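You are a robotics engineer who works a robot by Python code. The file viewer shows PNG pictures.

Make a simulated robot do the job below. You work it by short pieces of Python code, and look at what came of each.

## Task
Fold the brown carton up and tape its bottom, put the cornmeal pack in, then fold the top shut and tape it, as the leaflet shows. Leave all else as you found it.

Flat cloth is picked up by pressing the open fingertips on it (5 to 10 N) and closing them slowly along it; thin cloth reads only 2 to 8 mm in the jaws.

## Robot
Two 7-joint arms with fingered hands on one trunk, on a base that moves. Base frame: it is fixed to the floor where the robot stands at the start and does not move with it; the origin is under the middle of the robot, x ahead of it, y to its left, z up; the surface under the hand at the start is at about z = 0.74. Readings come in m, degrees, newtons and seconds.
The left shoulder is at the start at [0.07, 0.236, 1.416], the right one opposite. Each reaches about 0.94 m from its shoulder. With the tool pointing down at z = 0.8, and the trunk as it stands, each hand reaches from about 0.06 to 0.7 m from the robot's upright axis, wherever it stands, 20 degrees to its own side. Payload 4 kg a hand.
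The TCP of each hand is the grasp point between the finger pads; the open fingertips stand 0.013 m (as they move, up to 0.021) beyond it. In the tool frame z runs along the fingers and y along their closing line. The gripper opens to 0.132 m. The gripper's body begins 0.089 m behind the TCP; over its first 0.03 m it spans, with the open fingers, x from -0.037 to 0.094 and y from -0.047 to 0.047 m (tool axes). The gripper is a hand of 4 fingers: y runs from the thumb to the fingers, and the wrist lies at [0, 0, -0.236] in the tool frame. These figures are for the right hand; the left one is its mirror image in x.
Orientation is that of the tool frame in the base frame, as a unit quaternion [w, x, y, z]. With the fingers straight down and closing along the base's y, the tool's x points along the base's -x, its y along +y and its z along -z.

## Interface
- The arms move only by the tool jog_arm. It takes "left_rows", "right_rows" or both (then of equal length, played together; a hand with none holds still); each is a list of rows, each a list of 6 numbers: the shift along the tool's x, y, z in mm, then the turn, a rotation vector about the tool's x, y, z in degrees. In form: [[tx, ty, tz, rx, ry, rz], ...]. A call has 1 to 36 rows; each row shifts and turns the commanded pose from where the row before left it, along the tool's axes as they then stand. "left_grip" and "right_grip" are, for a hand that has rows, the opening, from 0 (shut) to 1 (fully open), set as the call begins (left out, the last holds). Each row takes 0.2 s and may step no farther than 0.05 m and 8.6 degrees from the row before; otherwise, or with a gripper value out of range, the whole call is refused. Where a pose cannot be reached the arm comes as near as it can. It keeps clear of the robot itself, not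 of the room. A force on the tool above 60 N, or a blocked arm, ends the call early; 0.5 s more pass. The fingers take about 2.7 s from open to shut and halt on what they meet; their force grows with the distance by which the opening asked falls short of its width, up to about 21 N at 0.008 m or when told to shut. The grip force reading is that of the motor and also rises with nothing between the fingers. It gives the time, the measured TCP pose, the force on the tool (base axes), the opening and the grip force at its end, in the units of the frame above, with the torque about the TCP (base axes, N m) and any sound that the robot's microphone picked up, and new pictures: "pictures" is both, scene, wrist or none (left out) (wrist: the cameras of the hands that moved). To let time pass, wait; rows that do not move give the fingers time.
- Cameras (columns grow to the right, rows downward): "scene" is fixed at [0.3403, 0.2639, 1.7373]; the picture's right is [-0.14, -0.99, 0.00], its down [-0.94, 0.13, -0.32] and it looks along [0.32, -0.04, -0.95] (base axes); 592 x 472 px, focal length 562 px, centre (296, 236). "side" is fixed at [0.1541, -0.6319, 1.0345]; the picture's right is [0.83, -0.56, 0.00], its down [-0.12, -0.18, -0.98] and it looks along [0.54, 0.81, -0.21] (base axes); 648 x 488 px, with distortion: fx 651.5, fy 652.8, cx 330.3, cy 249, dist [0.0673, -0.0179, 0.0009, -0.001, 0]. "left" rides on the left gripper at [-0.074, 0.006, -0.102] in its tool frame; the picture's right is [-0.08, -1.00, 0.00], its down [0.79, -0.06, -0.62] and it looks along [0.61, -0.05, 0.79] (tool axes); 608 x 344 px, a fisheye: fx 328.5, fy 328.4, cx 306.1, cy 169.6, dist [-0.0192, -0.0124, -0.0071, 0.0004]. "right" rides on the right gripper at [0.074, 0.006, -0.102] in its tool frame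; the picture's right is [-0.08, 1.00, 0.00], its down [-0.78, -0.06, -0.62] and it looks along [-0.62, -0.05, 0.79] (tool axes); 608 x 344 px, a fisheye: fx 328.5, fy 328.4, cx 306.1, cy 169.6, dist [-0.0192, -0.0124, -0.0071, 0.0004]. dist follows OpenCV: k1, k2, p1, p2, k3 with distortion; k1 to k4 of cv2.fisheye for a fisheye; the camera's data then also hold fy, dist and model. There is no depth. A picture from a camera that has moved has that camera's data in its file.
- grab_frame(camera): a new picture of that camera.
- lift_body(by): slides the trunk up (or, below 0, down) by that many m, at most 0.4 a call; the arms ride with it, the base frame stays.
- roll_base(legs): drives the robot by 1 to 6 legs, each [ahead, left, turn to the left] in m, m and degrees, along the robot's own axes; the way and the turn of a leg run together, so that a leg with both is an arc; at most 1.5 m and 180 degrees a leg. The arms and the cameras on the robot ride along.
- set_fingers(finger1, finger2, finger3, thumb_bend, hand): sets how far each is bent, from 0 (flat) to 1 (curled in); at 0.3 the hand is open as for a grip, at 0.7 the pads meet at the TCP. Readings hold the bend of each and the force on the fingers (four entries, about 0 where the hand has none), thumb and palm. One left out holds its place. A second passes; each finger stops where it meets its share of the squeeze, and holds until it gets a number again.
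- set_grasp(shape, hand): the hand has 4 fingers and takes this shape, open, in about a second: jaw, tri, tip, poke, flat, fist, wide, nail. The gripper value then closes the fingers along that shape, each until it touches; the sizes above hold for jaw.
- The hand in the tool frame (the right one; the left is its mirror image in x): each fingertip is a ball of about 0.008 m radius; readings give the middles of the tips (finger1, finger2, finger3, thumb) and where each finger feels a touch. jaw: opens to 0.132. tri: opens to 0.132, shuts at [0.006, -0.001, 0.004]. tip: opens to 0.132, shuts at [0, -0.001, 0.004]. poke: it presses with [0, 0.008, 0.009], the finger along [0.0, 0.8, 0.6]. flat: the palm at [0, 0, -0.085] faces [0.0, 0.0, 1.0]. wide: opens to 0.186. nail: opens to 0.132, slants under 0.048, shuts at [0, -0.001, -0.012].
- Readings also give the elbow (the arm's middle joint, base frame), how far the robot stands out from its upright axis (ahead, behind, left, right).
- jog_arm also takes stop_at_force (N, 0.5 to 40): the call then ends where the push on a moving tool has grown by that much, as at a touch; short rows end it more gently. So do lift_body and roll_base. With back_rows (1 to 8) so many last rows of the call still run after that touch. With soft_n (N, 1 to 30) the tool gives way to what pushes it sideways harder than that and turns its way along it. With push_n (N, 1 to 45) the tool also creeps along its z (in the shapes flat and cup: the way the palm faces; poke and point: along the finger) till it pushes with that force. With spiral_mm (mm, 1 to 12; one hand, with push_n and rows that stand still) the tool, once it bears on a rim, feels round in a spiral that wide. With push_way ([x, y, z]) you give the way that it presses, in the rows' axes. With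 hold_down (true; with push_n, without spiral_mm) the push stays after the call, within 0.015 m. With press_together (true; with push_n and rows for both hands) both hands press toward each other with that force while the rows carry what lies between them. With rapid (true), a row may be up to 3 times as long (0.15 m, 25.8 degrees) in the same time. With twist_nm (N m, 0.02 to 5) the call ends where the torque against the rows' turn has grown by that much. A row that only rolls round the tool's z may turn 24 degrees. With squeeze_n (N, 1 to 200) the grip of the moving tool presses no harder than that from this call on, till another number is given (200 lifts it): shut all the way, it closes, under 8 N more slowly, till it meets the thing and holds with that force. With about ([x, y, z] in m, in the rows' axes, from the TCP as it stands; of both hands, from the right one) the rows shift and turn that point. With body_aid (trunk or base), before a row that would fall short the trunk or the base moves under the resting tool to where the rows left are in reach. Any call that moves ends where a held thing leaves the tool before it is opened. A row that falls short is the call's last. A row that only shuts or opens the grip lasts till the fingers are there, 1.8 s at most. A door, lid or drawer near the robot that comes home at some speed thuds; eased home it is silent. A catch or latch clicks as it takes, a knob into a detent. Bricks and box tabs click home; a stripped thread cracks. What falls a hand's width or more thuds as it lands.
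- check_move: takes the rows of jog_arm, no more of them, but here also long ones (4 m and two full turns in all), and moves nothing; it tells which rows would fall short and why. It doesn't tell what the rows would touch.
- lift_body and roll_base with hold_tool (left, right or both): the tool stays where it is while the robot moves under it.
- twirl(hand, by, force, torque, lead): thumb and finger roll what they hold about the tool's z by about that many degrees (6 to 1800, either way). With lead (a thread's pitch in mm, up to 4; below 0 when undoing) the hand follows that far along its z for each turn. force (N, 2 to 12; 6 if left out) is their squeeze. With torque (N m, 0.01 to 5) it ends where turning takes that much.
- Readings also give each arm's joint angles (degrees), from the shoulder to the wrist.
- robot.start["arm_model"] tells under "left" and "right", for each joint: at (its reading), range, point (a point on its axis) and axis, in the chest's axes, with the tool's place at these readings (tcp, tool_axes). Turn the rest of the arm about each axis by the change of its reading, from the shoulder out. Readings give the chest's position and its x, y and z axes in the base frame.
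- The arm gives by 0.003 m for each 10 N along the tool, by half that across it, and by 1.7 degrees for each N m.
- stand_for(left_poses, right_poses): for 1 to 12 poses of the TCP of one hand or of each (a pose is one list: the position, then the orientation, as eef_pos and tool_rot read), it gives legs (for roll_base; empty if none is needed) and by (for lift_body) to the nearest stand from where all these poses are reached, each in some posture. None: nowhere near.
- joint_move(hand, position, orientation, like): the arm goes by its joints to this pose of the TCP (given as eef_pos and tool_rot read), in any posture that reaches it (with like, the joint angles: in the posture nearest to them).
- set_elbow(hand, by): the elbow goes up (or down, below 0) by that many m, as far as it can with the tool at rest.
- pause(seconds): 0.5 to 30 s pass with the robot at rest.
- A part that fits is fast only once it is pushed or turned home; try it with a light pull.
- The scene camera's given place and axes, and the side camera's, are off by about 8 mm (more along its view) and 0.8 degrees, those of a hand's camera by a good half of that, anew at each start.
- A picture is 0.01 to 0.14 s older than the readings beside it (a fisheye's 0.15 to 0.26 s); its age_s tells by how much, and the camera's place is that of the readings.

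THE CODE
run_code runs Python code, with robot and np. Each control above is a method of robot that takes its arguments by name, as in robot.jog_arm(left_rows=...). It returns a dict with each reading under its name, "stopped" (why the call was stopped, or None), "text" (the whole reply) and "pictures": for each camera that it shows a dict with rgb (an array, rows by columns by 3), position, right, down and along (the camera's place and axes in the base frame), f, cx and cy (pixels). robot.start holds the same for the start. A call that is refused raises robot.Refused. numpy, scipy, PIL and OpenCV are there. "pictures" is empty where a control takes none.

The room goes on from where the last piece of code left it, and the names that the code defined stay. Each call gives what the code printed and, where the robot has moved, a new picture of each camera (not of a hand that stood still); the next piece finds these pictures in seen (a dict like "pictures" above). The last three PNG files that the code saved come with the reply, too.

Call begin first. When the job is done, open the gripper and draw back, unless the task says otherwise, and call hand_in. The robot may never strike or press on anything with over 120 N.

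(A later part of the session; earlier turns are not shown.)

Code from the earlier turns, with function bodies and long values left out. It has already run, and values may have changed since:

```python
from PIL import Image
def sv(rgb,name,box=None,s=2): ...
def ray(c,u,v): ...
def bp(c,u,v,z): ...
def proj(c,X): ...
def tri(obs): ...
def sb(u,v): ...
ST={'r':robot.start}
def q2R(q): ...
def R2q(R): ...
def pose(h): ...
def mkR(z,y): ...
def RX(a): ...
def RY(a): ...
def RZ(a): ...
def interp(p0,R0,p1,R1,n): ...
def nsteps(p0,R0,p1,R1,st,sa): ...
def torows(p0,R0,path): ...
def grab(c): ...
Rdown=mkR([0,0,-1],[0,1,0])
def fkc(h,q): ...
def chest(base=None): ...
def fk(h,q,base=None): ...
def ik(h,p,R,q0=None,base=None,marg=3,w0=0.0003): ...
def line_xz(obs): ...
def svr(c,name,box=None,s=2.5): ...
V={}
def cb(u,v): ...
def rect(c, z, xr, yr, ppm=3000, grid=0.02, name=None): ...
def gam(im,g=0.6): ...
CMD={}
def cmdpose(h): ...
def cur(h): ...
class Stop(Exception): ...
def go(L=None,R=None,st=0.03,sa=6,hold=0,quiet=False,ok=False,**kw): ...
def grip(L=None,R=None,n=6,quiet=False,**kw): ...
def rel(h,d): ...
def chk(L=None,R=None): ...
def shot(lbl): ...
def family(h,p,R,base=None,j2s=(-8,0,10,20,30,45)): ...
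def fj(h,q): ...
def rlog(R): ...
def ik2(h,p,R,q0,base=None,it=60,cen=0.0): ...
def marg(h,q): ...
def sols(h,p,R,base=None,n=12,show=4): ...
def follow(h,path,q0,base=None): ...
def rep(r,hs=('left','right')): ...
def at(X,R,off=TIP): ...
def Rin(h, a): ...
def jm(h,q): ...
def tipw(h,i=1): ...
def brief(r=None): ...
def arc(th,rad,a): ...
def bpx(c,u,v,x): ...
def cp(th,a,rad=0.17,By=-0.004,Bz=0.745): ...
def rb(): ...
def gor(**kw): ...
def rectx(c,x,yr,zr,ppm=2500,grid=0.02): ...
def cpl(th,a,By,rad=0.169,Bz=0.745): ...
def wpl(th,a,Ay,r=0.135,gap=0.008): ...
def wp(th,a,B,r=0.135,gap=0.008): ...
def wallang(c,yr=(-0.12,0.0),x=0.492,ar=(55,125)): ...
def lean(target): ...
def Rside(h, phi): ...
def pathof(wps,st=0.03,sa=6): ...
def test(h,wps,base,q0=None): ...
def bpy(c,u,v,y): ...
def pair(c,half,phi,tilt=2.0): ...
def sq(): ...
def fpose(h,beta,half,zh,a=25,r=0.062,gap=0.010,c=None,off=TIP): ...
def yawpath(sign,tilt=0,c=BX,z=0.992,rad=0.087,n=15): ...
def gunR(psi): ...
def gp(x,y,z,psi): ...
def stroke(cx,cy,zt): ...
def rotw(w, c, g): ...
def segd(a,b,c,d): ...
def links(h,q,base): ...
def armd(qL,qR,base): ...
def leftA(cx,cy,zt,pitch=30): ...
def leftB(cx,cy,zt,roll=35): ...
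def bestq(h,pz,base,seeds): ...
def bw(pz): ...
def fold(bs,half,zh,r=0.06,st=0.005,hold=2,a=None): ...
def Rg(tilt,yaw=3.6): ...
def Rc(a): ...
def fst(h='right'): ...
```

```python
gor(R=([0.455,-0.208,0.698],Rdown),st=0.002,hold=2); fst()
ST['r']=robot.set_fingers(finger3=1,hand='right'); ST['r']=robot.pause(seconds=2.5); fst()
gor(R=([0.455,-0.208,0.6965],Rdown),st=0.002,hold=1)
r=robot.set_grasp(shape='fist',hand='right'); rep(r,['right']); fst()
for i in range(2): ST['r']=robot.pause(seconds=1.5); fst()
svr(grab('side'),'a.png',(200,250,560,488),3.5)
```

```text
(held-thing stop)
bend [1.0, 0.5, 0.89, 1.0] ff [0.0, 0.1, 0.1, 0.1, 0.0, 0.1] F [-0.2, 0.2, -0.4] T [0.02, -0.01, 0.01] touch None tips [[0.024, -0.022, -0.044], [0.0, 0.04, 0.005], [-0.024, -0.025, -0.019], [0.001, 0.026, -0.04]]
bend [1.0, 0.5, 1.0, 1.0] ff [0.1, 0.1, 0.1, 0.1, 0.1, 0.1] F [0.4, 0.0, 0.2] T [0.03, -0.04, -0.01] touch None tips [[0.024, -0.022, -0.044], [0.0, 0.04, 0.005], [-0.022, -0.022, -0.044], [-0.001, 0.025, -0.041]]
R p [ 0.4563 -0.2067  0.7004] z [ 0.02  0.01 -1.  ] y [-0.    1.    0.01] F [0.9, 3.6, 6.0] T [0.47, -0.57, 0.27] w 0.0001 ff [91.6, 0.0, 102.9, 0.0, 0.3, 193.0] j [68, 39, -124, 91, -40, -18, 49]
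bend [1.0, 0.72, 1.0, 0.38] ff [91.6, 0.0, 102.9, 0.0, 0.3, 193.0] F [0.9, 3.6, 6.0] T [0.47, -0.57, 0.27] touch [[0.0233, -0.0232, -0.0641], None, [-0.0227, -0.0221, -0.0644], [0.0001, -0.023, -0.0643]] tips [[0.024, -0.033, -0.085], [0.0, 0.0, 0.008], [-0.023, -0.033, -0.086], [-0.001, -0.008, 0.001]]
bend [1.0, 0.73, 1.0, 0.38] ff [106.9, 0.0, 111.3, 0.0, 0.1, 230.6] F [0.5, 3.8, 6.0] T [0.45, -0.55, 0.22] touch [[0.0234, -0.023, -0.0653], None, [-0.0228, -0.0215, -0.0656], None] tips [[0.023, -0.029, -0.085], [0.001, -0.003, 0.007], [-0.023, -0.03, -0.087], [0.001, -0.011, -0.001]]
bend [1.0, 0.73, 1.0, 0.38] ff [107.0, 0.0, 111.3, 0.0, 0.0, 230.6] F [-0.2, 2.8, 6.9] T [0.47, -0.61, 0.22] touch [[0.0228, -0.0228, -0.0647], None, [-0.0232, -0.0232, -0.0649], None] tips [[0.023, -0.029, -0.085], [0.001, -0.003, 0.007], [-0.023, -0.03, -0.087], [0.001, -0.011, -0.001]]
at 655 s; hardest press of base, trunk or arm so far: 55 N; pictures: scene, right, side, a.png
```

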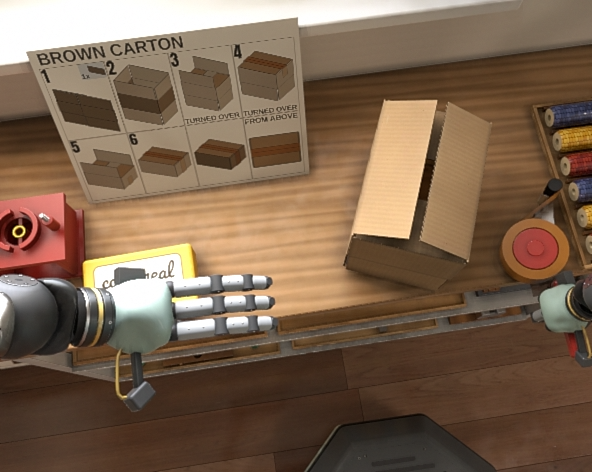

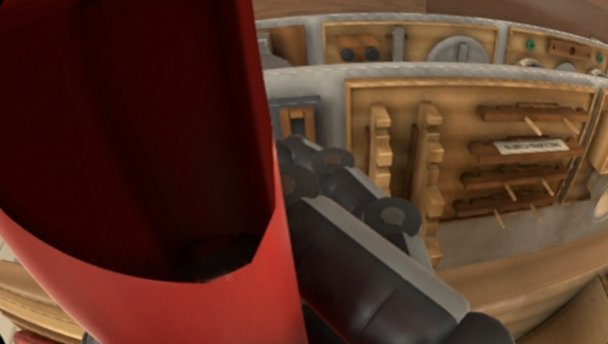

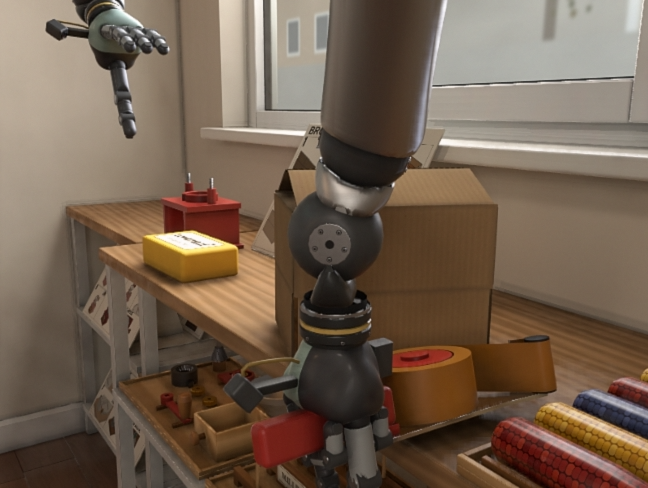

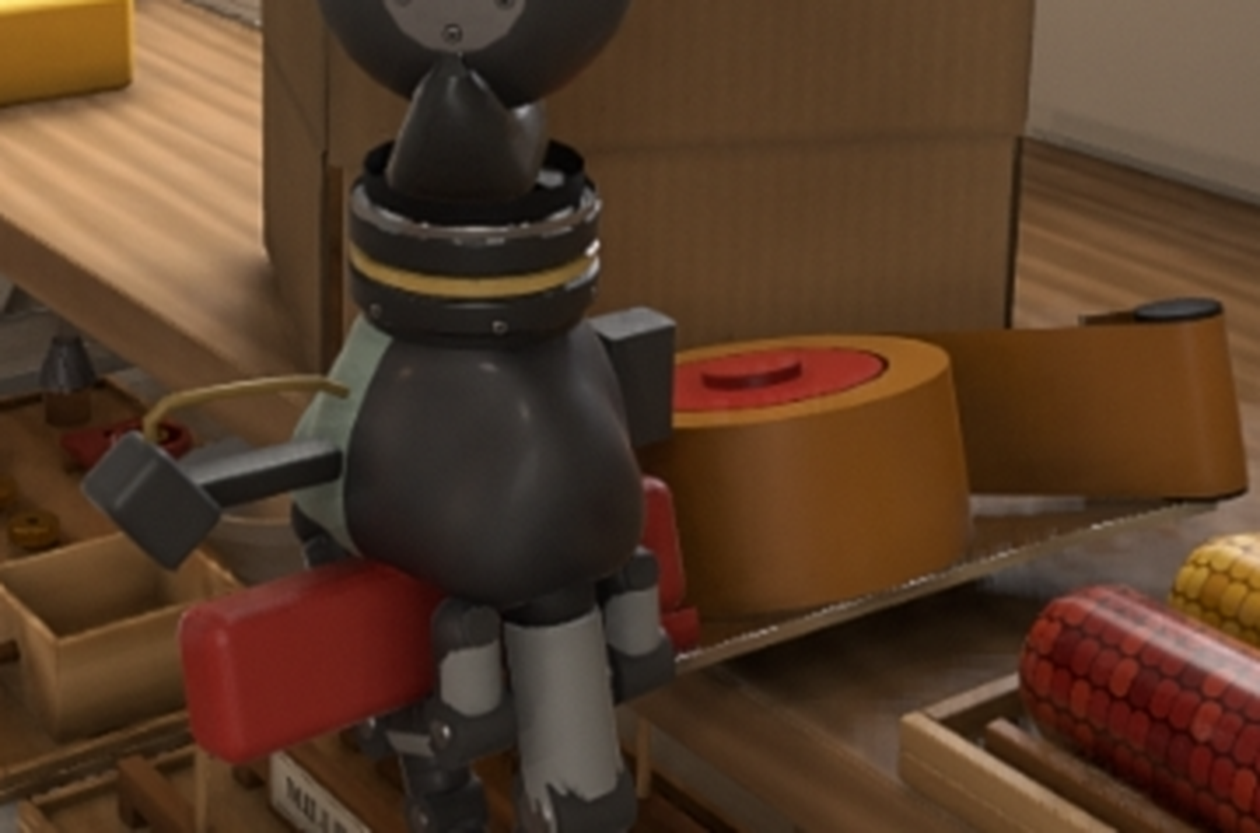

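```python
r=robot.set_fingers(finger1=0.97,finger3=0.97,hand='right'); rep(r,['right']); fst()
if max(r['right_finger forces'])>60:
    r=robot.set_fingers(finger1=0.8,finger3=0.8,hand='right'); rep(r,['right']); fst()
print(r['right_shape'], r['text'][-400:])
svr(grab('side'),'a.png',(200,250,560,488),3.5)
```

```text
R p [ 0.4546 -0.2099  0.6964] z [ 0.  0. -1.] y [0. 1. 0.] F [0.3, -1.1, 0.4] T [0.01, 0.04, -0.01] w 0.0543 ff [0.1, 0.1, 0.7, 0.0, 0.0, 0.0] j [68, 38, -124, 90, -41, -18, 50]
bend [1.0, 0.73, 1.0, 0.68] ff [0.1, 0.1, 0.7, 0.0, 0.0, 0.0] F [0.3, -1.1, 0.4] T [0.01, 0.04, -0.01] touch [None, None, [-0.0232, -0.0201, -0.0549], None] tips [[0.023, -0.036, -0.062], [0.0, -0.004, 0.007], [-0.023, -0.034, -0.064], [-0.001, -0.012, -0.0]]
fingers  38.5, -124.5, 90.4, -41.2, -17.6, 49.6]
right_elbow: [0.3744, -0.3887, 1.2189]
trunk travel left (down, up): [-0.824, 0.116]
robot x, y, heading: [0.0436, 0.044, -0.1]
stands out: [0.491, 0.288, 0.647, 0.515]
chest position: [0.0503, 0.0455, 1.3447]
chest axes: [[1.0, -0.0031, -0.0029], [0.0031, 1.0, -0.0007], [0.0029, 0.0007, 1.0]]
hardest press of base, trunk or arm so far: 55 N
stops so far: 1
at 656 s; hardest press of base, trunk or arm so far: 55 N; pictures: scene, right, side, a.png
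```

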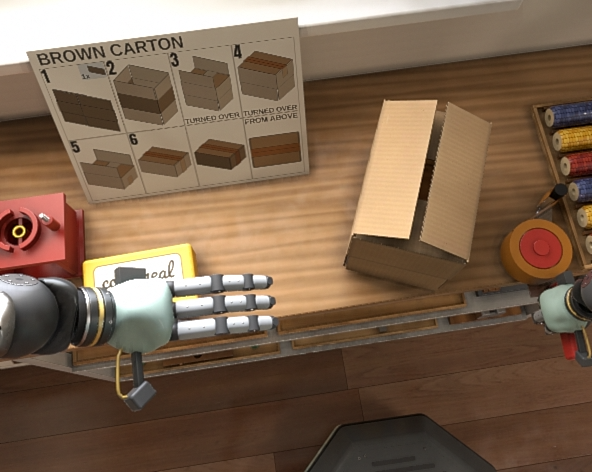

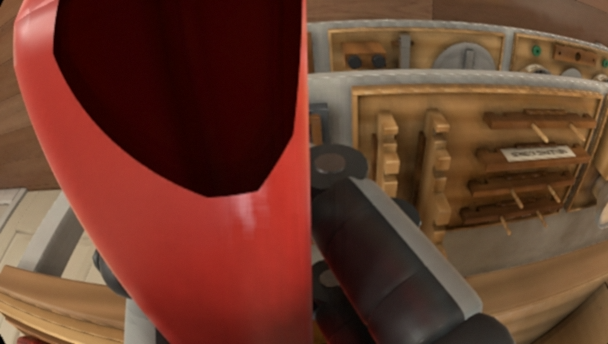

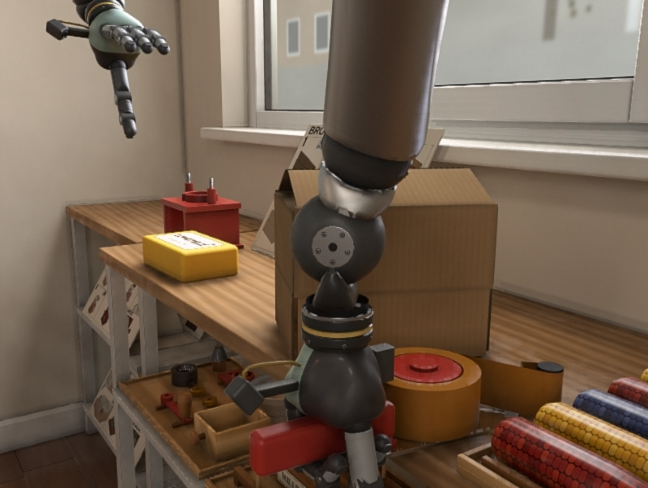

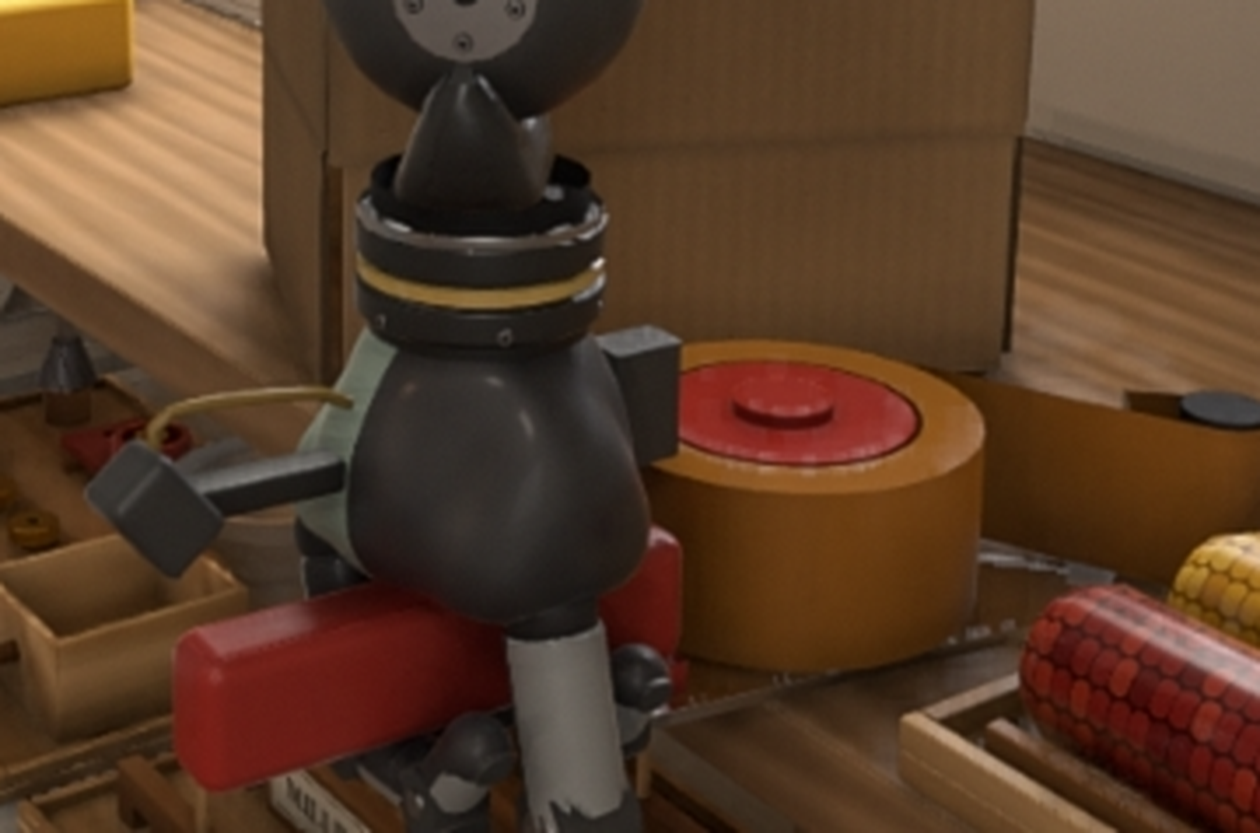

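```python
ST['r']=robot.pause(seconds=0.5); fst()
for i in range(3):
    r=robot.set_fingers(finger1=0.3,finger2=0.3,finger3=0.3,thumb_bend=0.3,hand='right'); ST['r']=robot.pause(seconds=1); fst()
    if max(ST['r']['right_bend'])<0.33: break
CMD.clear()
gor(R=[([0.455,-0.21,0.80],Rdown),([0.49,-0.20,0.87],Rdown)],st=0.01,hold=2,stop_at_force=4)
r=robot.set_grasp(shape='jaw',hand='right'); ST['r']=r
V['g7']=grab('right')
Image.fromarray(gam(rect(V['g7'],0.797,(0.44,0.72),(-0.30,-0.10),3500,0.01))).save('a.png')
```

```text
bend [1.0, 0.74, 1.0, 0.38] ff [0.0, 0.1, 0.0, 0.1, 0.1, 0.1] F [0.4, 0.4, -0.3] T [0.03, 0.02, 0.0] touch None tips [[0.023, -0.03, -0.053], [0.0, -0.005, 0.005], [-0.024, -0.031, -0.051], [-0.0, -0.014, 0.0]]
bend [0.66, 0.46, 0.65, 0.3] ff [0.0, 0.0, 0.0, 0.1, 0.1, 0.1] F [0.6, 0.5, -0.2] T [0.0, 0.0, 0.02] touch None tips [[0.024, 0.018, -0.002], [0.001, 0.045, 0.014], [-0.024, 0.019, 0.0], [-0.0, -0.079, 0.002]]
bend [0.35, 0.3, 0.35, 0.31] ff [0.1, 0.0, 0.0, 0.1, 0.0, 0.0] F [0.4, -0.3, 0.2] T [0.01, 0.0, -0.01] touch None tips [[0.022, 0.066, 0.007], [0.0, 0.074, 0.006], [-0.023, 0.066, 0.008], [0.0, -0.075, 0.005]]
bend [0.3, 0.3, 0.3, 0.3] ff [0.0, 0.0, 0.0, 0.1, 0.1, 0.0] F [0.3, 0.2, -0.1] T [0.03, 0.01, -0.02] touch None tips [[0.022, 0.073, 0.005], [0.0, 0.074, 0.006], [-0.023, 0.074, 0.005], [-0.0, -0.076, 0.003]]
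at 672 s; hardest press of base, trunk or arm so far: 55 N; pictures: scene, right, side, a.png
```

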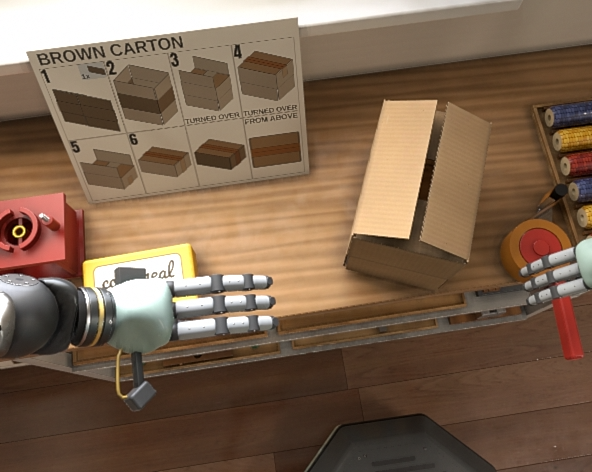

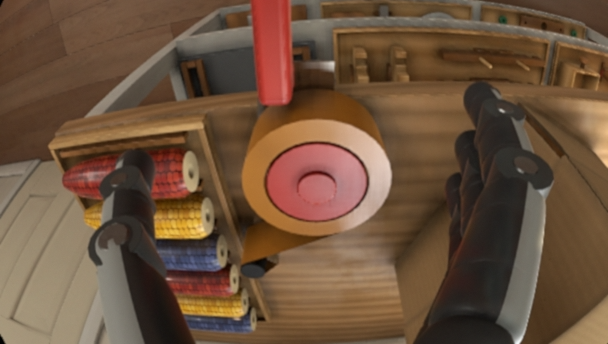

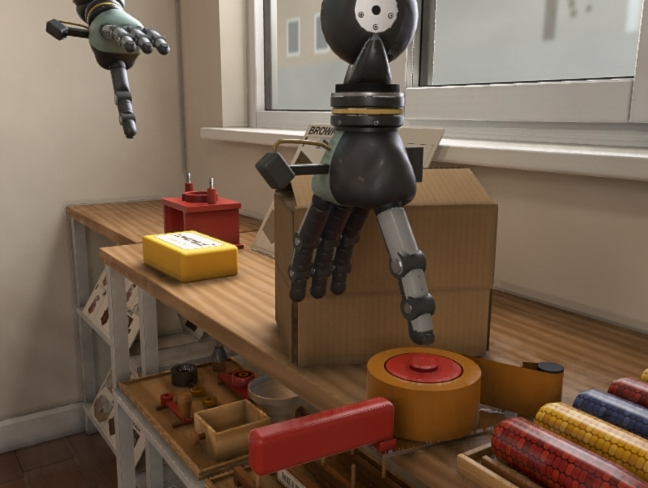

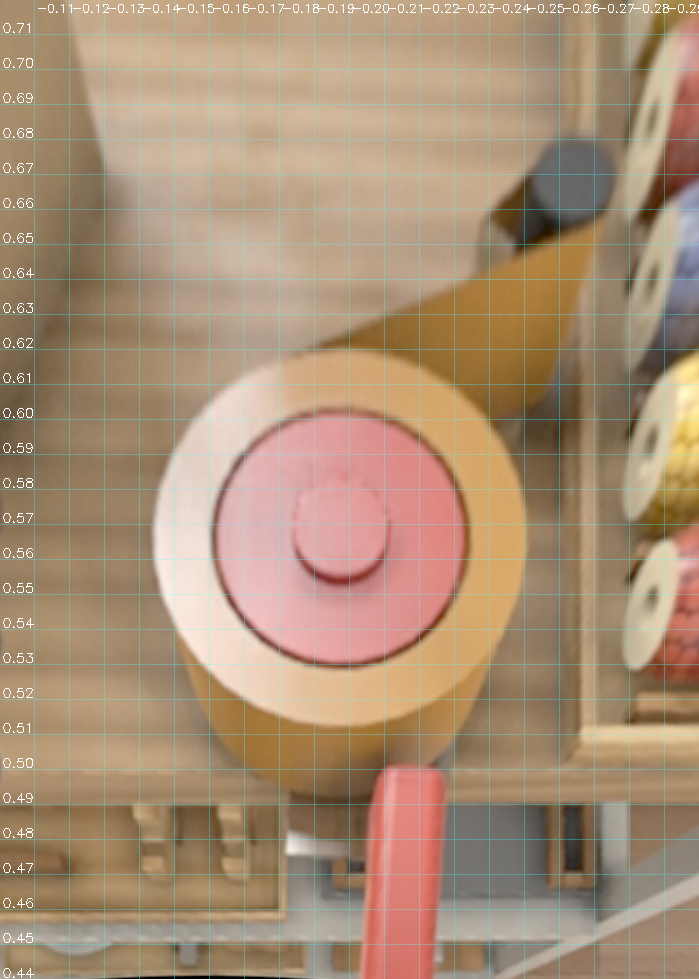

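```python
Rr0=RZ(-4.2)@Rdown; P0=np.array([0.566,-0.1965,0.773])
grip(R=0.94,n=4,quiet=True)
gor(R=(P0+[0,0,0.05],Rr0),st=0.012,hold=1)
go(R=(P0,Rr0),st=0.004,stop_at_force=4)
grip(R=0.5,n=8); fst()
ims=[grab('right')['rgb']]
gor(R=(P0+[0,0,-0.005],Rr0),st=0.001,hold=3); fst()
for a in (2,4,7):
    gor(R=(P0+[0,0,-0.005],RZ(a)@Rr0),sa=1,hold=2); r=ST['r']; print(a,r['right_ft_force'],r['right_torque'],r['right_finger forces'])
ims.append(grab('right')['rgb'])
gor(R=(P0+[0,0,0.0],RZ(7)@Rr0),st=0.002,hold=1)
Image.fromarray(gam(np.hstack(ims))).save('a.png')
```

```text
R p [ 0.5662 -0.1952  0.7732] z [-0. -0. -1.] y [ 0.07  1.   -0.  ] F [0.3, -0.8, -0.7] T [0.0, -0.02, -0.02] w 0.1236 ff [0.0, 0.0, 0.0, 0.1, 0.0, 0.1] j [76, 33, -119, 80, -53, -6, 52]
R p [ 0.5663 -0.1953  0.7729] z [-0.  0. -1.] y [ 0.07  1.   -0.  ] F [-1.2, 0.1, -0.8] T [0.07, -0.01, -0.02] w 0.0945 ff [7.4, 9.4, 6.8, 0.0, 23.4, 0.0] j [76, 33, -119, 80, -52, -6, 52]
bend [0.42, 0.4, 0.43, 0.41] ff [7.4, 9.4, 6.8, 0.0, 23.4, 0.0] F [-1.2, 0.1, -0.8] T [0.07, -0.01, -0.02] touch [[0.0208, 0.0481, 0.0043], [0.0, 0.0523, 0.0055], [-0.0208, 0.0471, 0.0056], [0.0005, -0.0529, 0.0037]] tips [[0.023, 0.053, 0.006], [0.0, 0.058, 0.006], [-0.023, 0.052, 0.004], [0.0, -0.06, 0.003]]
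bend [0.43, 0.4, 0.43, 0.41] ff [7.8, 9.1, 6.9, 0.1, 23.7, 0.1] F [-2.5, 0.0, 6.0] T [0.13, -0.03, -0.02] touch [[0.0207, 0.0481, 0.0046], [0.0001, 0.0516, 0.0051], [-0.021, 0.0468, 0.0043], [0.0007, -0.053, -0.0187]] tips [[0.023, 0.053, 0.006], [0.0, 0.058, 0.006], [-0.023, 0.052, 0.004], [0.0, -0.06, 0.003]]
2 [0.3, 0.0, 7.3] [0.18, 0.05, -0.07] [7.7, 9.0, 7.2, 0.0, 23.4, 0.1]
4 [-0.4, 0.3, 5.2] [0.18, -0.01, -0.11] [7.4, 9.2, 7.3, 0.0, 23.5, 0.0]
7 [0.9, 0.8, 5.3] [0.1, -0.01, -0.08] [7.3, 9.4, 7.4, 0.0, 23.2, 0.0]
at 689 s; hardest press of base, trunk or arm so far: 55 N; pictures: scene, right, side, a.png
```

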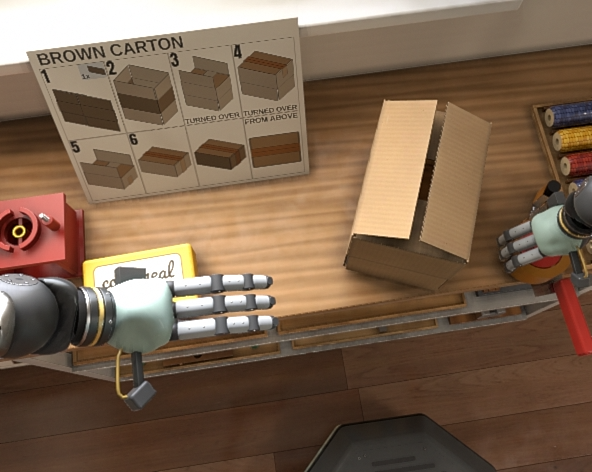

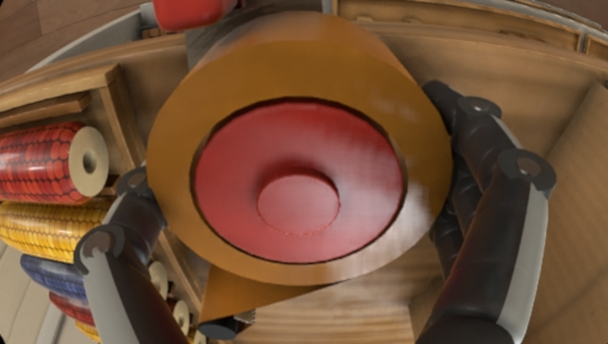

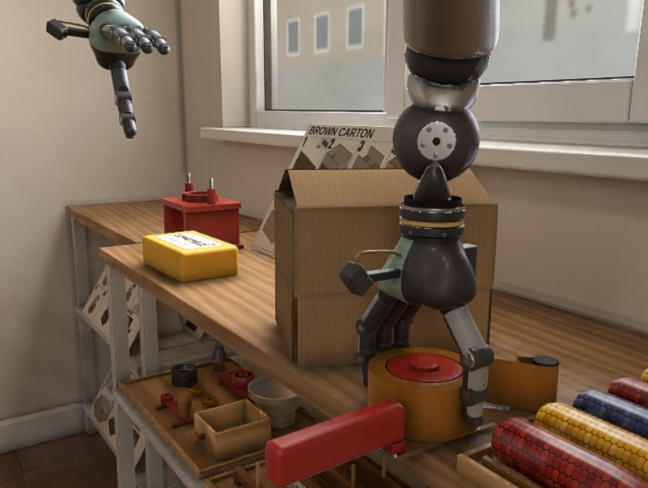

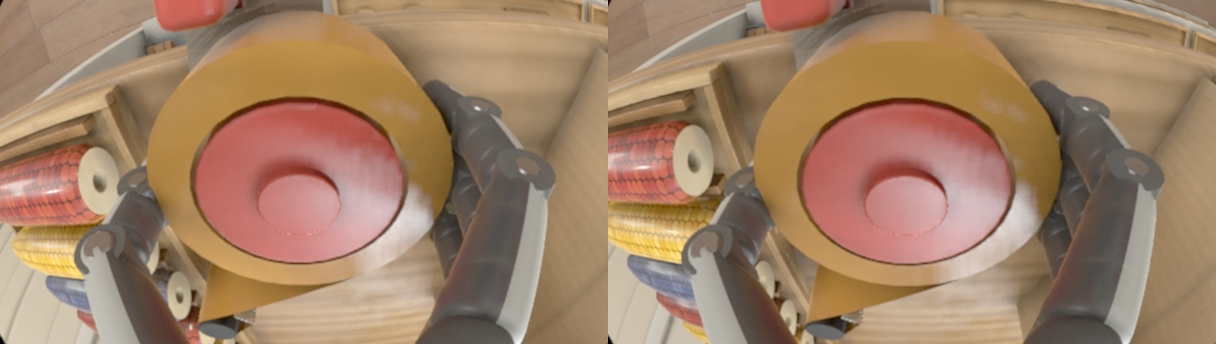

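```python
CMD.clear()
gor(R=([0.565,-0.195,0.86],Rdown),st=0.008)
W3=[([0.47,-0.20,0.93],Rin('right',30)),([0.44,-0.12,0.98],Rin('right',90)),([0.44,-0.03,1.0],gunR(0))]
test('right',[cur('right')]+W3,None)
gor(R=W3,st=0.015,sa=5,hold=3); rep(ST['r'])
V['u1']=grab('side'); V['u2']=grab('scene'); V['u3']=grab('right')
svr(V['u1'],'a.png',(100,0,400,300),4)
```

```text
right err 0.0000 min [  19.   38. -115.   91.  -62.   -5.   33.] max [ 85.  75. -54. 113.  -8.  61. 121.] marg 19
L p [0.4688 0.3293 1.0604] z [ 0.01 -0.76 -0.65] y [ 0.   -0.65  0.76] F [0.9, -0.4, -0.1] T [-0.01, 0.01, -0.02] w 0.1324 ff [0.1, 0.1, 0.1, 0.0, 0.0, 0.0] j [79, 85, -90, 111, -55, 39, 34]
R p [ 0.441  -0.0291  1.0006] z [0. 1. 0.] y [1. 0. 0.] F [0.6, -0.2, -4.1] T [-0.03, -0.01, -0.03] w 0.0932 ff [7.1, 9.7, 7.1, 0.1, 22.7, 0.0] j [43, 63, -90, 106, 0, 47, 133]
at 701 s; hardest press of base, trunk or arm so far: 55 N; pictures: scene, right, side, a.png
```

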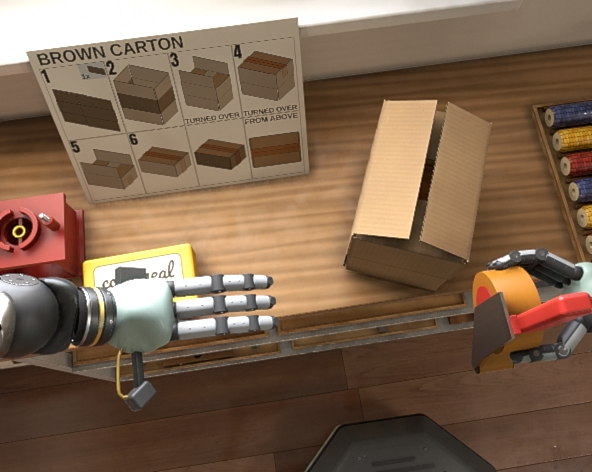

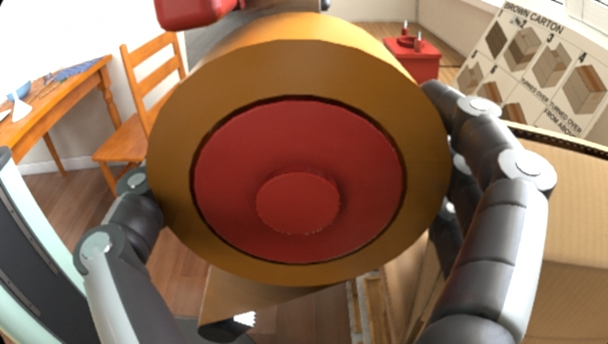

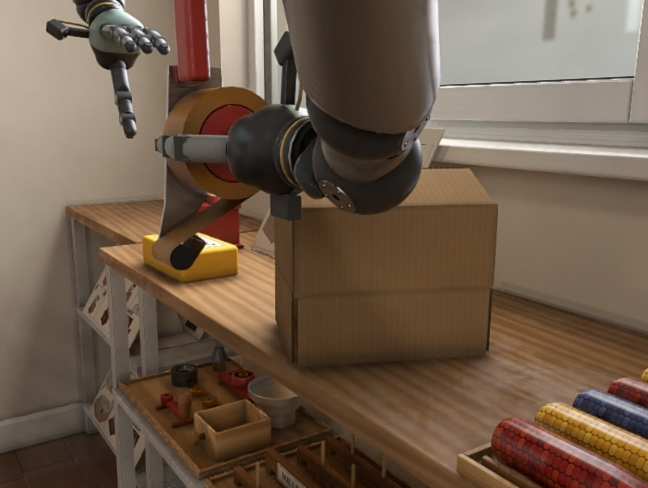

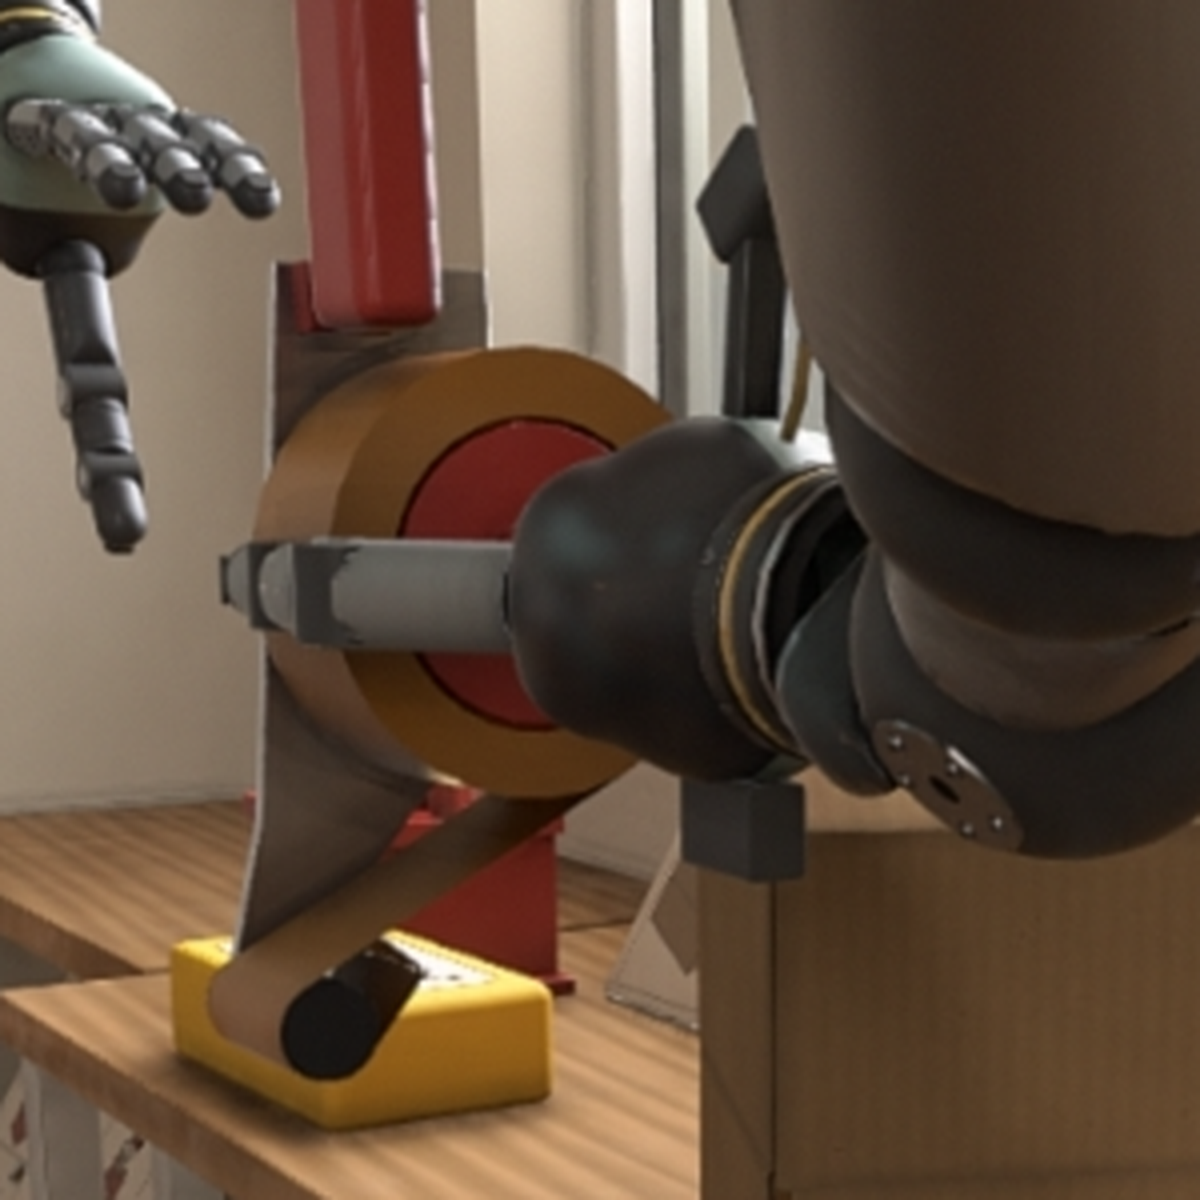

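```python
grip(L=0.5,quiet=True)
RL=Rside('left',90)
gor(L=[([0.42,0.20,1.0],Rside('left',45)),([0.41,0.09,0.92],RL)],st=0.02,hold=2)
V['u4']=grab('left'); svr(V['u4'],'a.png',(150,0,500,344),3.5)
gor(L=[([0.412,0.08,1.16],RL),([0.412,-0.022,1.16],RL)],st=0.02,hold=2); rep(ST['r'])
```

```text
L p [ 0.412  -0.0235  1.1599] z [-0. -1. -0.] y [ 1. -0.  0.] F [0.2, -0.3, -1.0] T [-0.04, 0.0, 0.02] w 0.0659 ff [0.1, 0.0, 0.0, 0.0, 0.1, 0.1] j [47, 56, -77, 131, -8, 16, 146]
R p [ 0.4398 -0.0301  0.9999] z [ 0.  1. -0.] y [ 1. -0.  0.] F [0.8, 1.0, -4.2] T [-0.01, 0.0, -0.01] w 0.0932 ff [7.2, 9.7, 7.0, 0.1, 22.5, 0.1] j [43, 63, -90, 106, 0, 47, 133]
at 712 s; hardest press of base, trunk or arm so far: 55 N; pictures: scene, right, left, side, a.png
```

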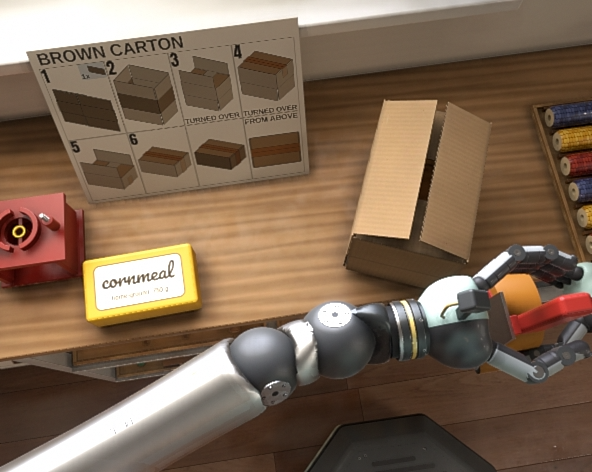

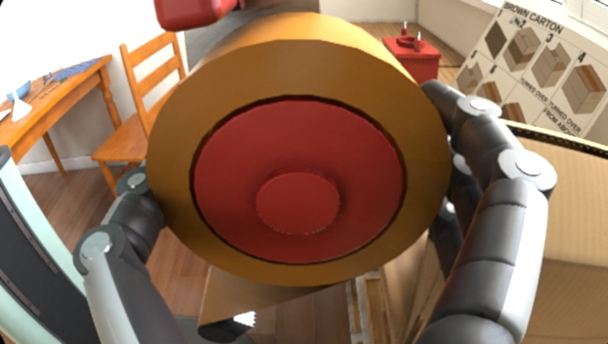

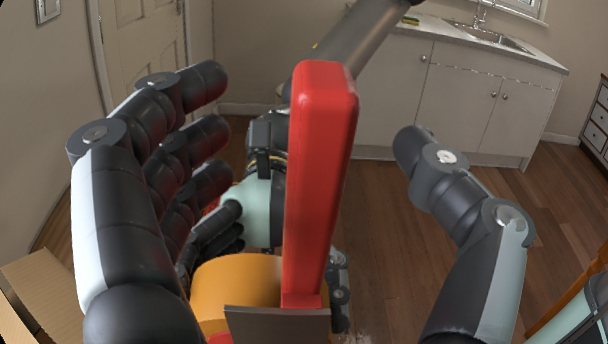

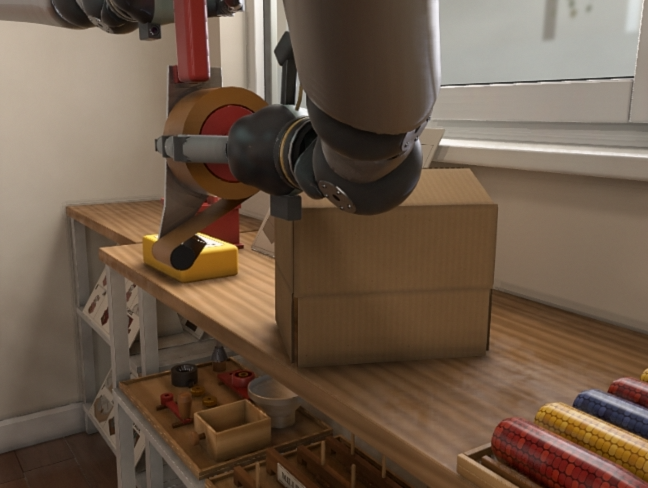

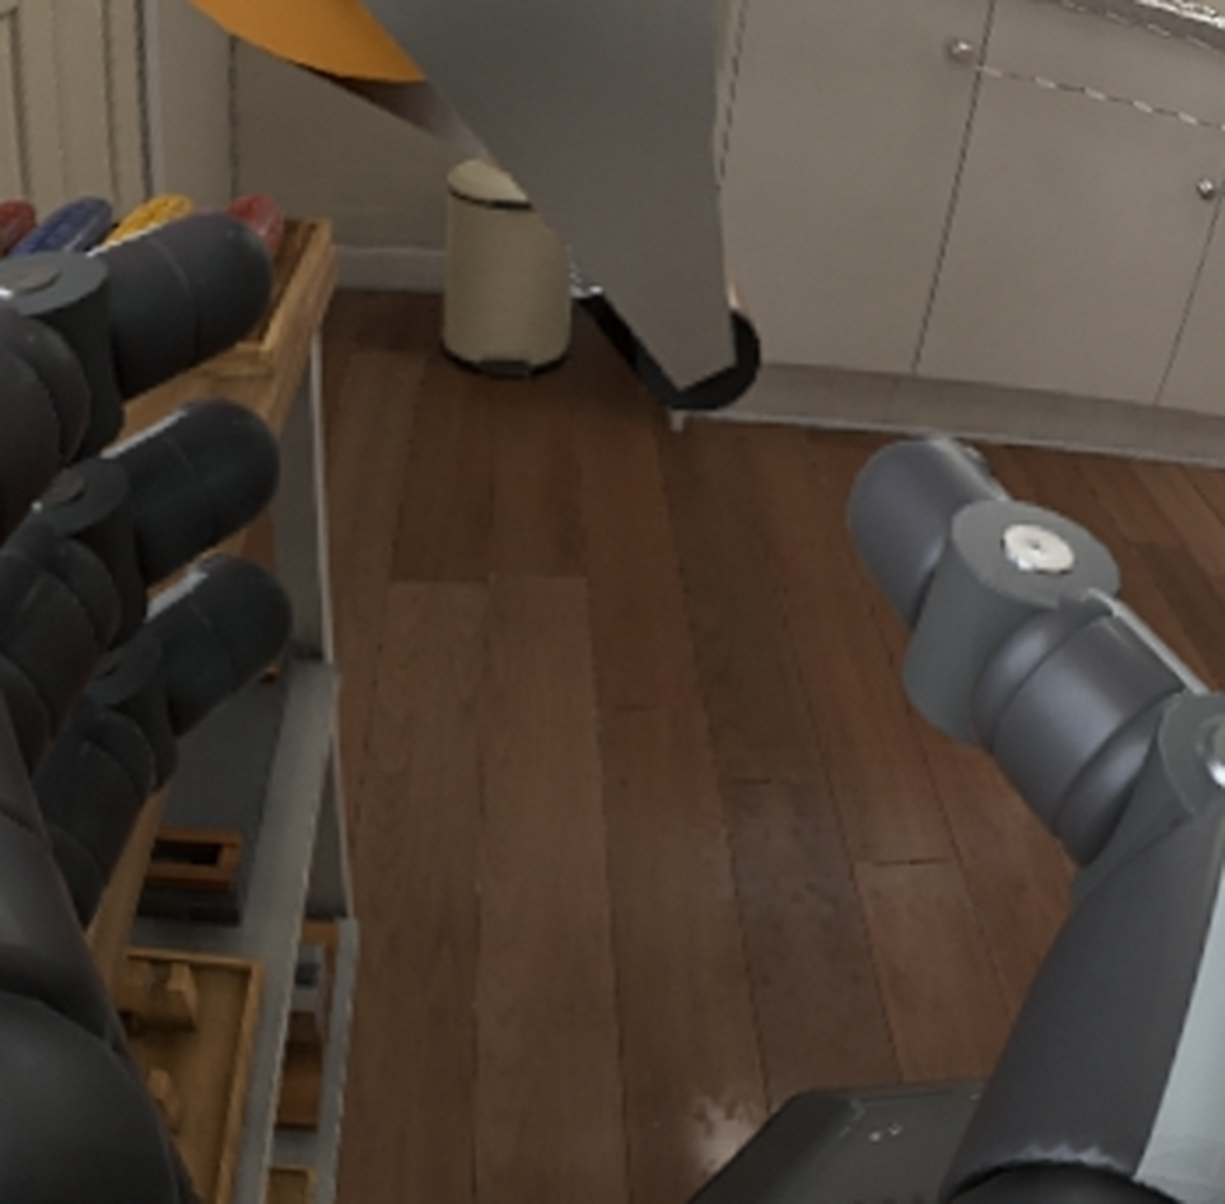

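```python
im0=grab('right')['rgb']
for dx in (0.018,0.022,0.025,0.028,0.031,0.034):
    gor(L=([0.412+dx,-0.022,1.16],RL),st=0.003,hold=3); r=ST['r']; print(dx,r['left_ft_force'],r['right_ft_force'],r['right_torque'],r['right_finger forces'],r['right_fingertips'][1],r['right_fingertips'][3])
    if abs(r['right_torque'][1])>0.6: break
im1=grab('right')['rgb']
gor(L=([0.412,-0.022,1.16],RL),st=0.004,hold=3)
im2=grab('right')['rgb']
Image.fromarray(gam(np.hstack([i[:,100:500] for i in (im0,im1,im2)]))).save('a.png')
```

```text
0.018 [0.1, 0.7, 0.2] [0.3, 0.2, -4.0] [-0.04, -0.04, -0.04] [7.1, 9.7, 7.1, 0.0, 22.5, 0.1] [0.0004, 0.0576, 0.0057] [0.0006, -0.0605, 0.003]
0.022 [-0.3, -0.6, -0.6] [-0.1, 0.2, -5.5] [0.01, 0.07, 0.03] [7.0, 9.8, 7.4, 0.0, 22.3, 0.0] [0.0004, 0.0576, 0.0057] [0.0005, -0.0598, 0.003]
0.025 [-2.3, -0.5, 0.0] [1.9, 0.0, -3.4] [-0.02, 0.22, -0.05] [6.9, 10.0, 7.6, 0.0, 21.6, 0.0] [0.0004, 0.0576, 0.0057] [0.0005, -0.0598, 0.003]
0.028 [-2.4, -0.4, -0.1] [3.2, 0.6, -4.9] [-0.11, 0.45, 0.0] [6.9, 10.0, 8.2, 0.0, 20.6, 0.1] [0.0, 0.0569, 0.0066] [0.0005, -0.0598, 0.003]
0.031 [-5.0, -0.1, 1.2] [4.1, 0.2, -5.1] [-0.06, 0.69, -0.08] [6.9, 10.3, 8.8, 0.0, 20.1, 0.1] [-0.0001, 0.0579, 0.0068] [0.0005, -0.0598, 0.003]
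at 721 s; hardest press of base, trunk or arm so far: 55 N; pictures: scene, right, left, side, a.png
```

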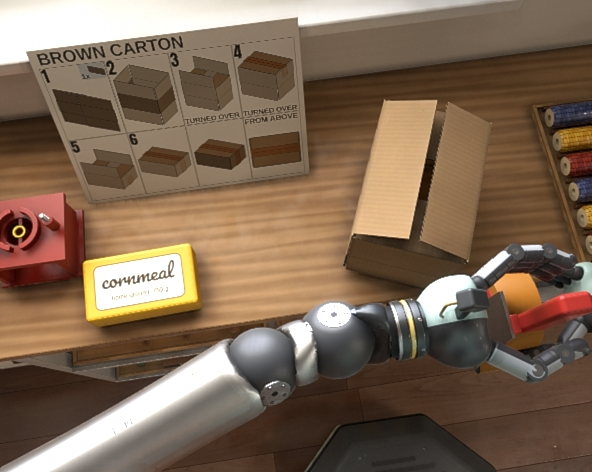

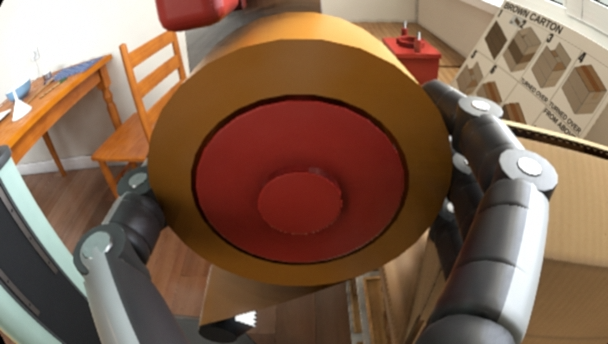

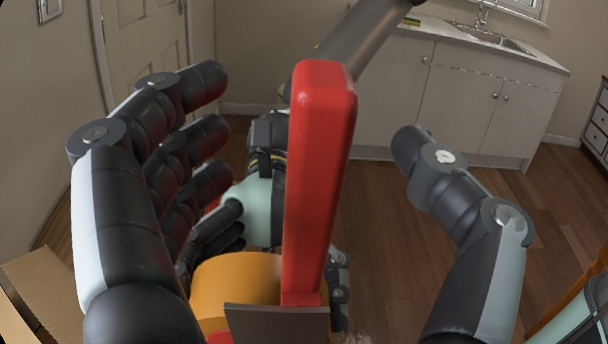

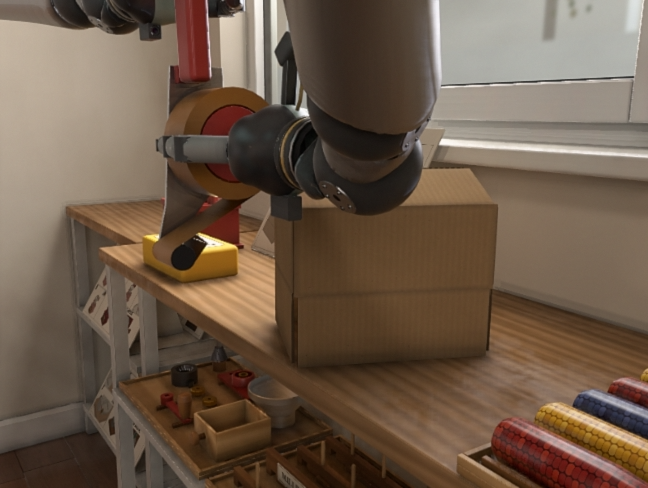

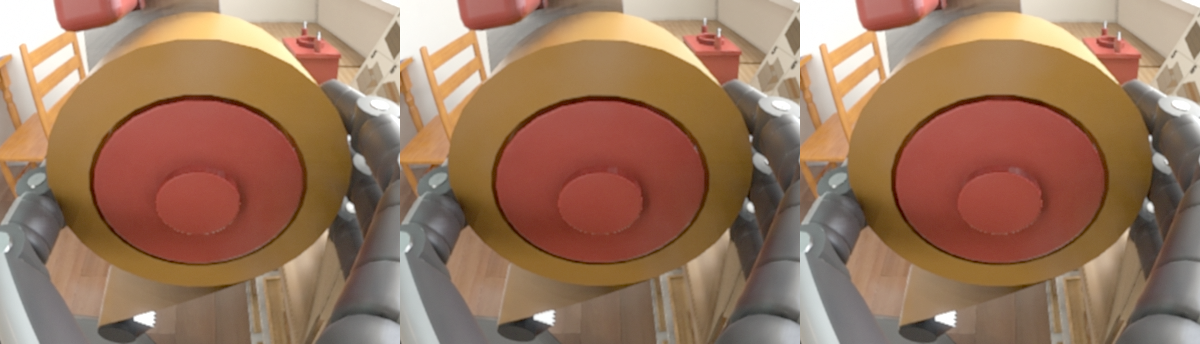

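```python
gor(L=[([0.412,0.10,1.16],RL),([0.45,0.30,1.10],Rside('left',45))],st=0.02,hold=1)
def toolpt(c,u,v,zt,h='right'):
    p,R=pose(h); o,d=ray(c,u,v); o=R.T@(o-p); d=R.T@d; return o+d*(zt-o[2])/d[2]
c=grab('right'); sc=grab('scene')
svr(c,'a.png',(170,250,310,344),8)
print(toolpt(c,300,180,-0.026),toolpt(c,220,329,-0.026),toolpt(c,254,324,-0.026))
rect(sc,0.927,(0.50,0.86),(-0.17,0.19),2800,name='b.png');
```

```text
[ 0.0133 -0.0013 -0.026 ] [-0.0923 -0.0561 -0.026 ] [-0.0834 -0.0345 -0.026 ]
at 725 s; hardest press of base, trunk or arm so far: 55 N; pictures: scene, right, left, side, a.png, b.png
```

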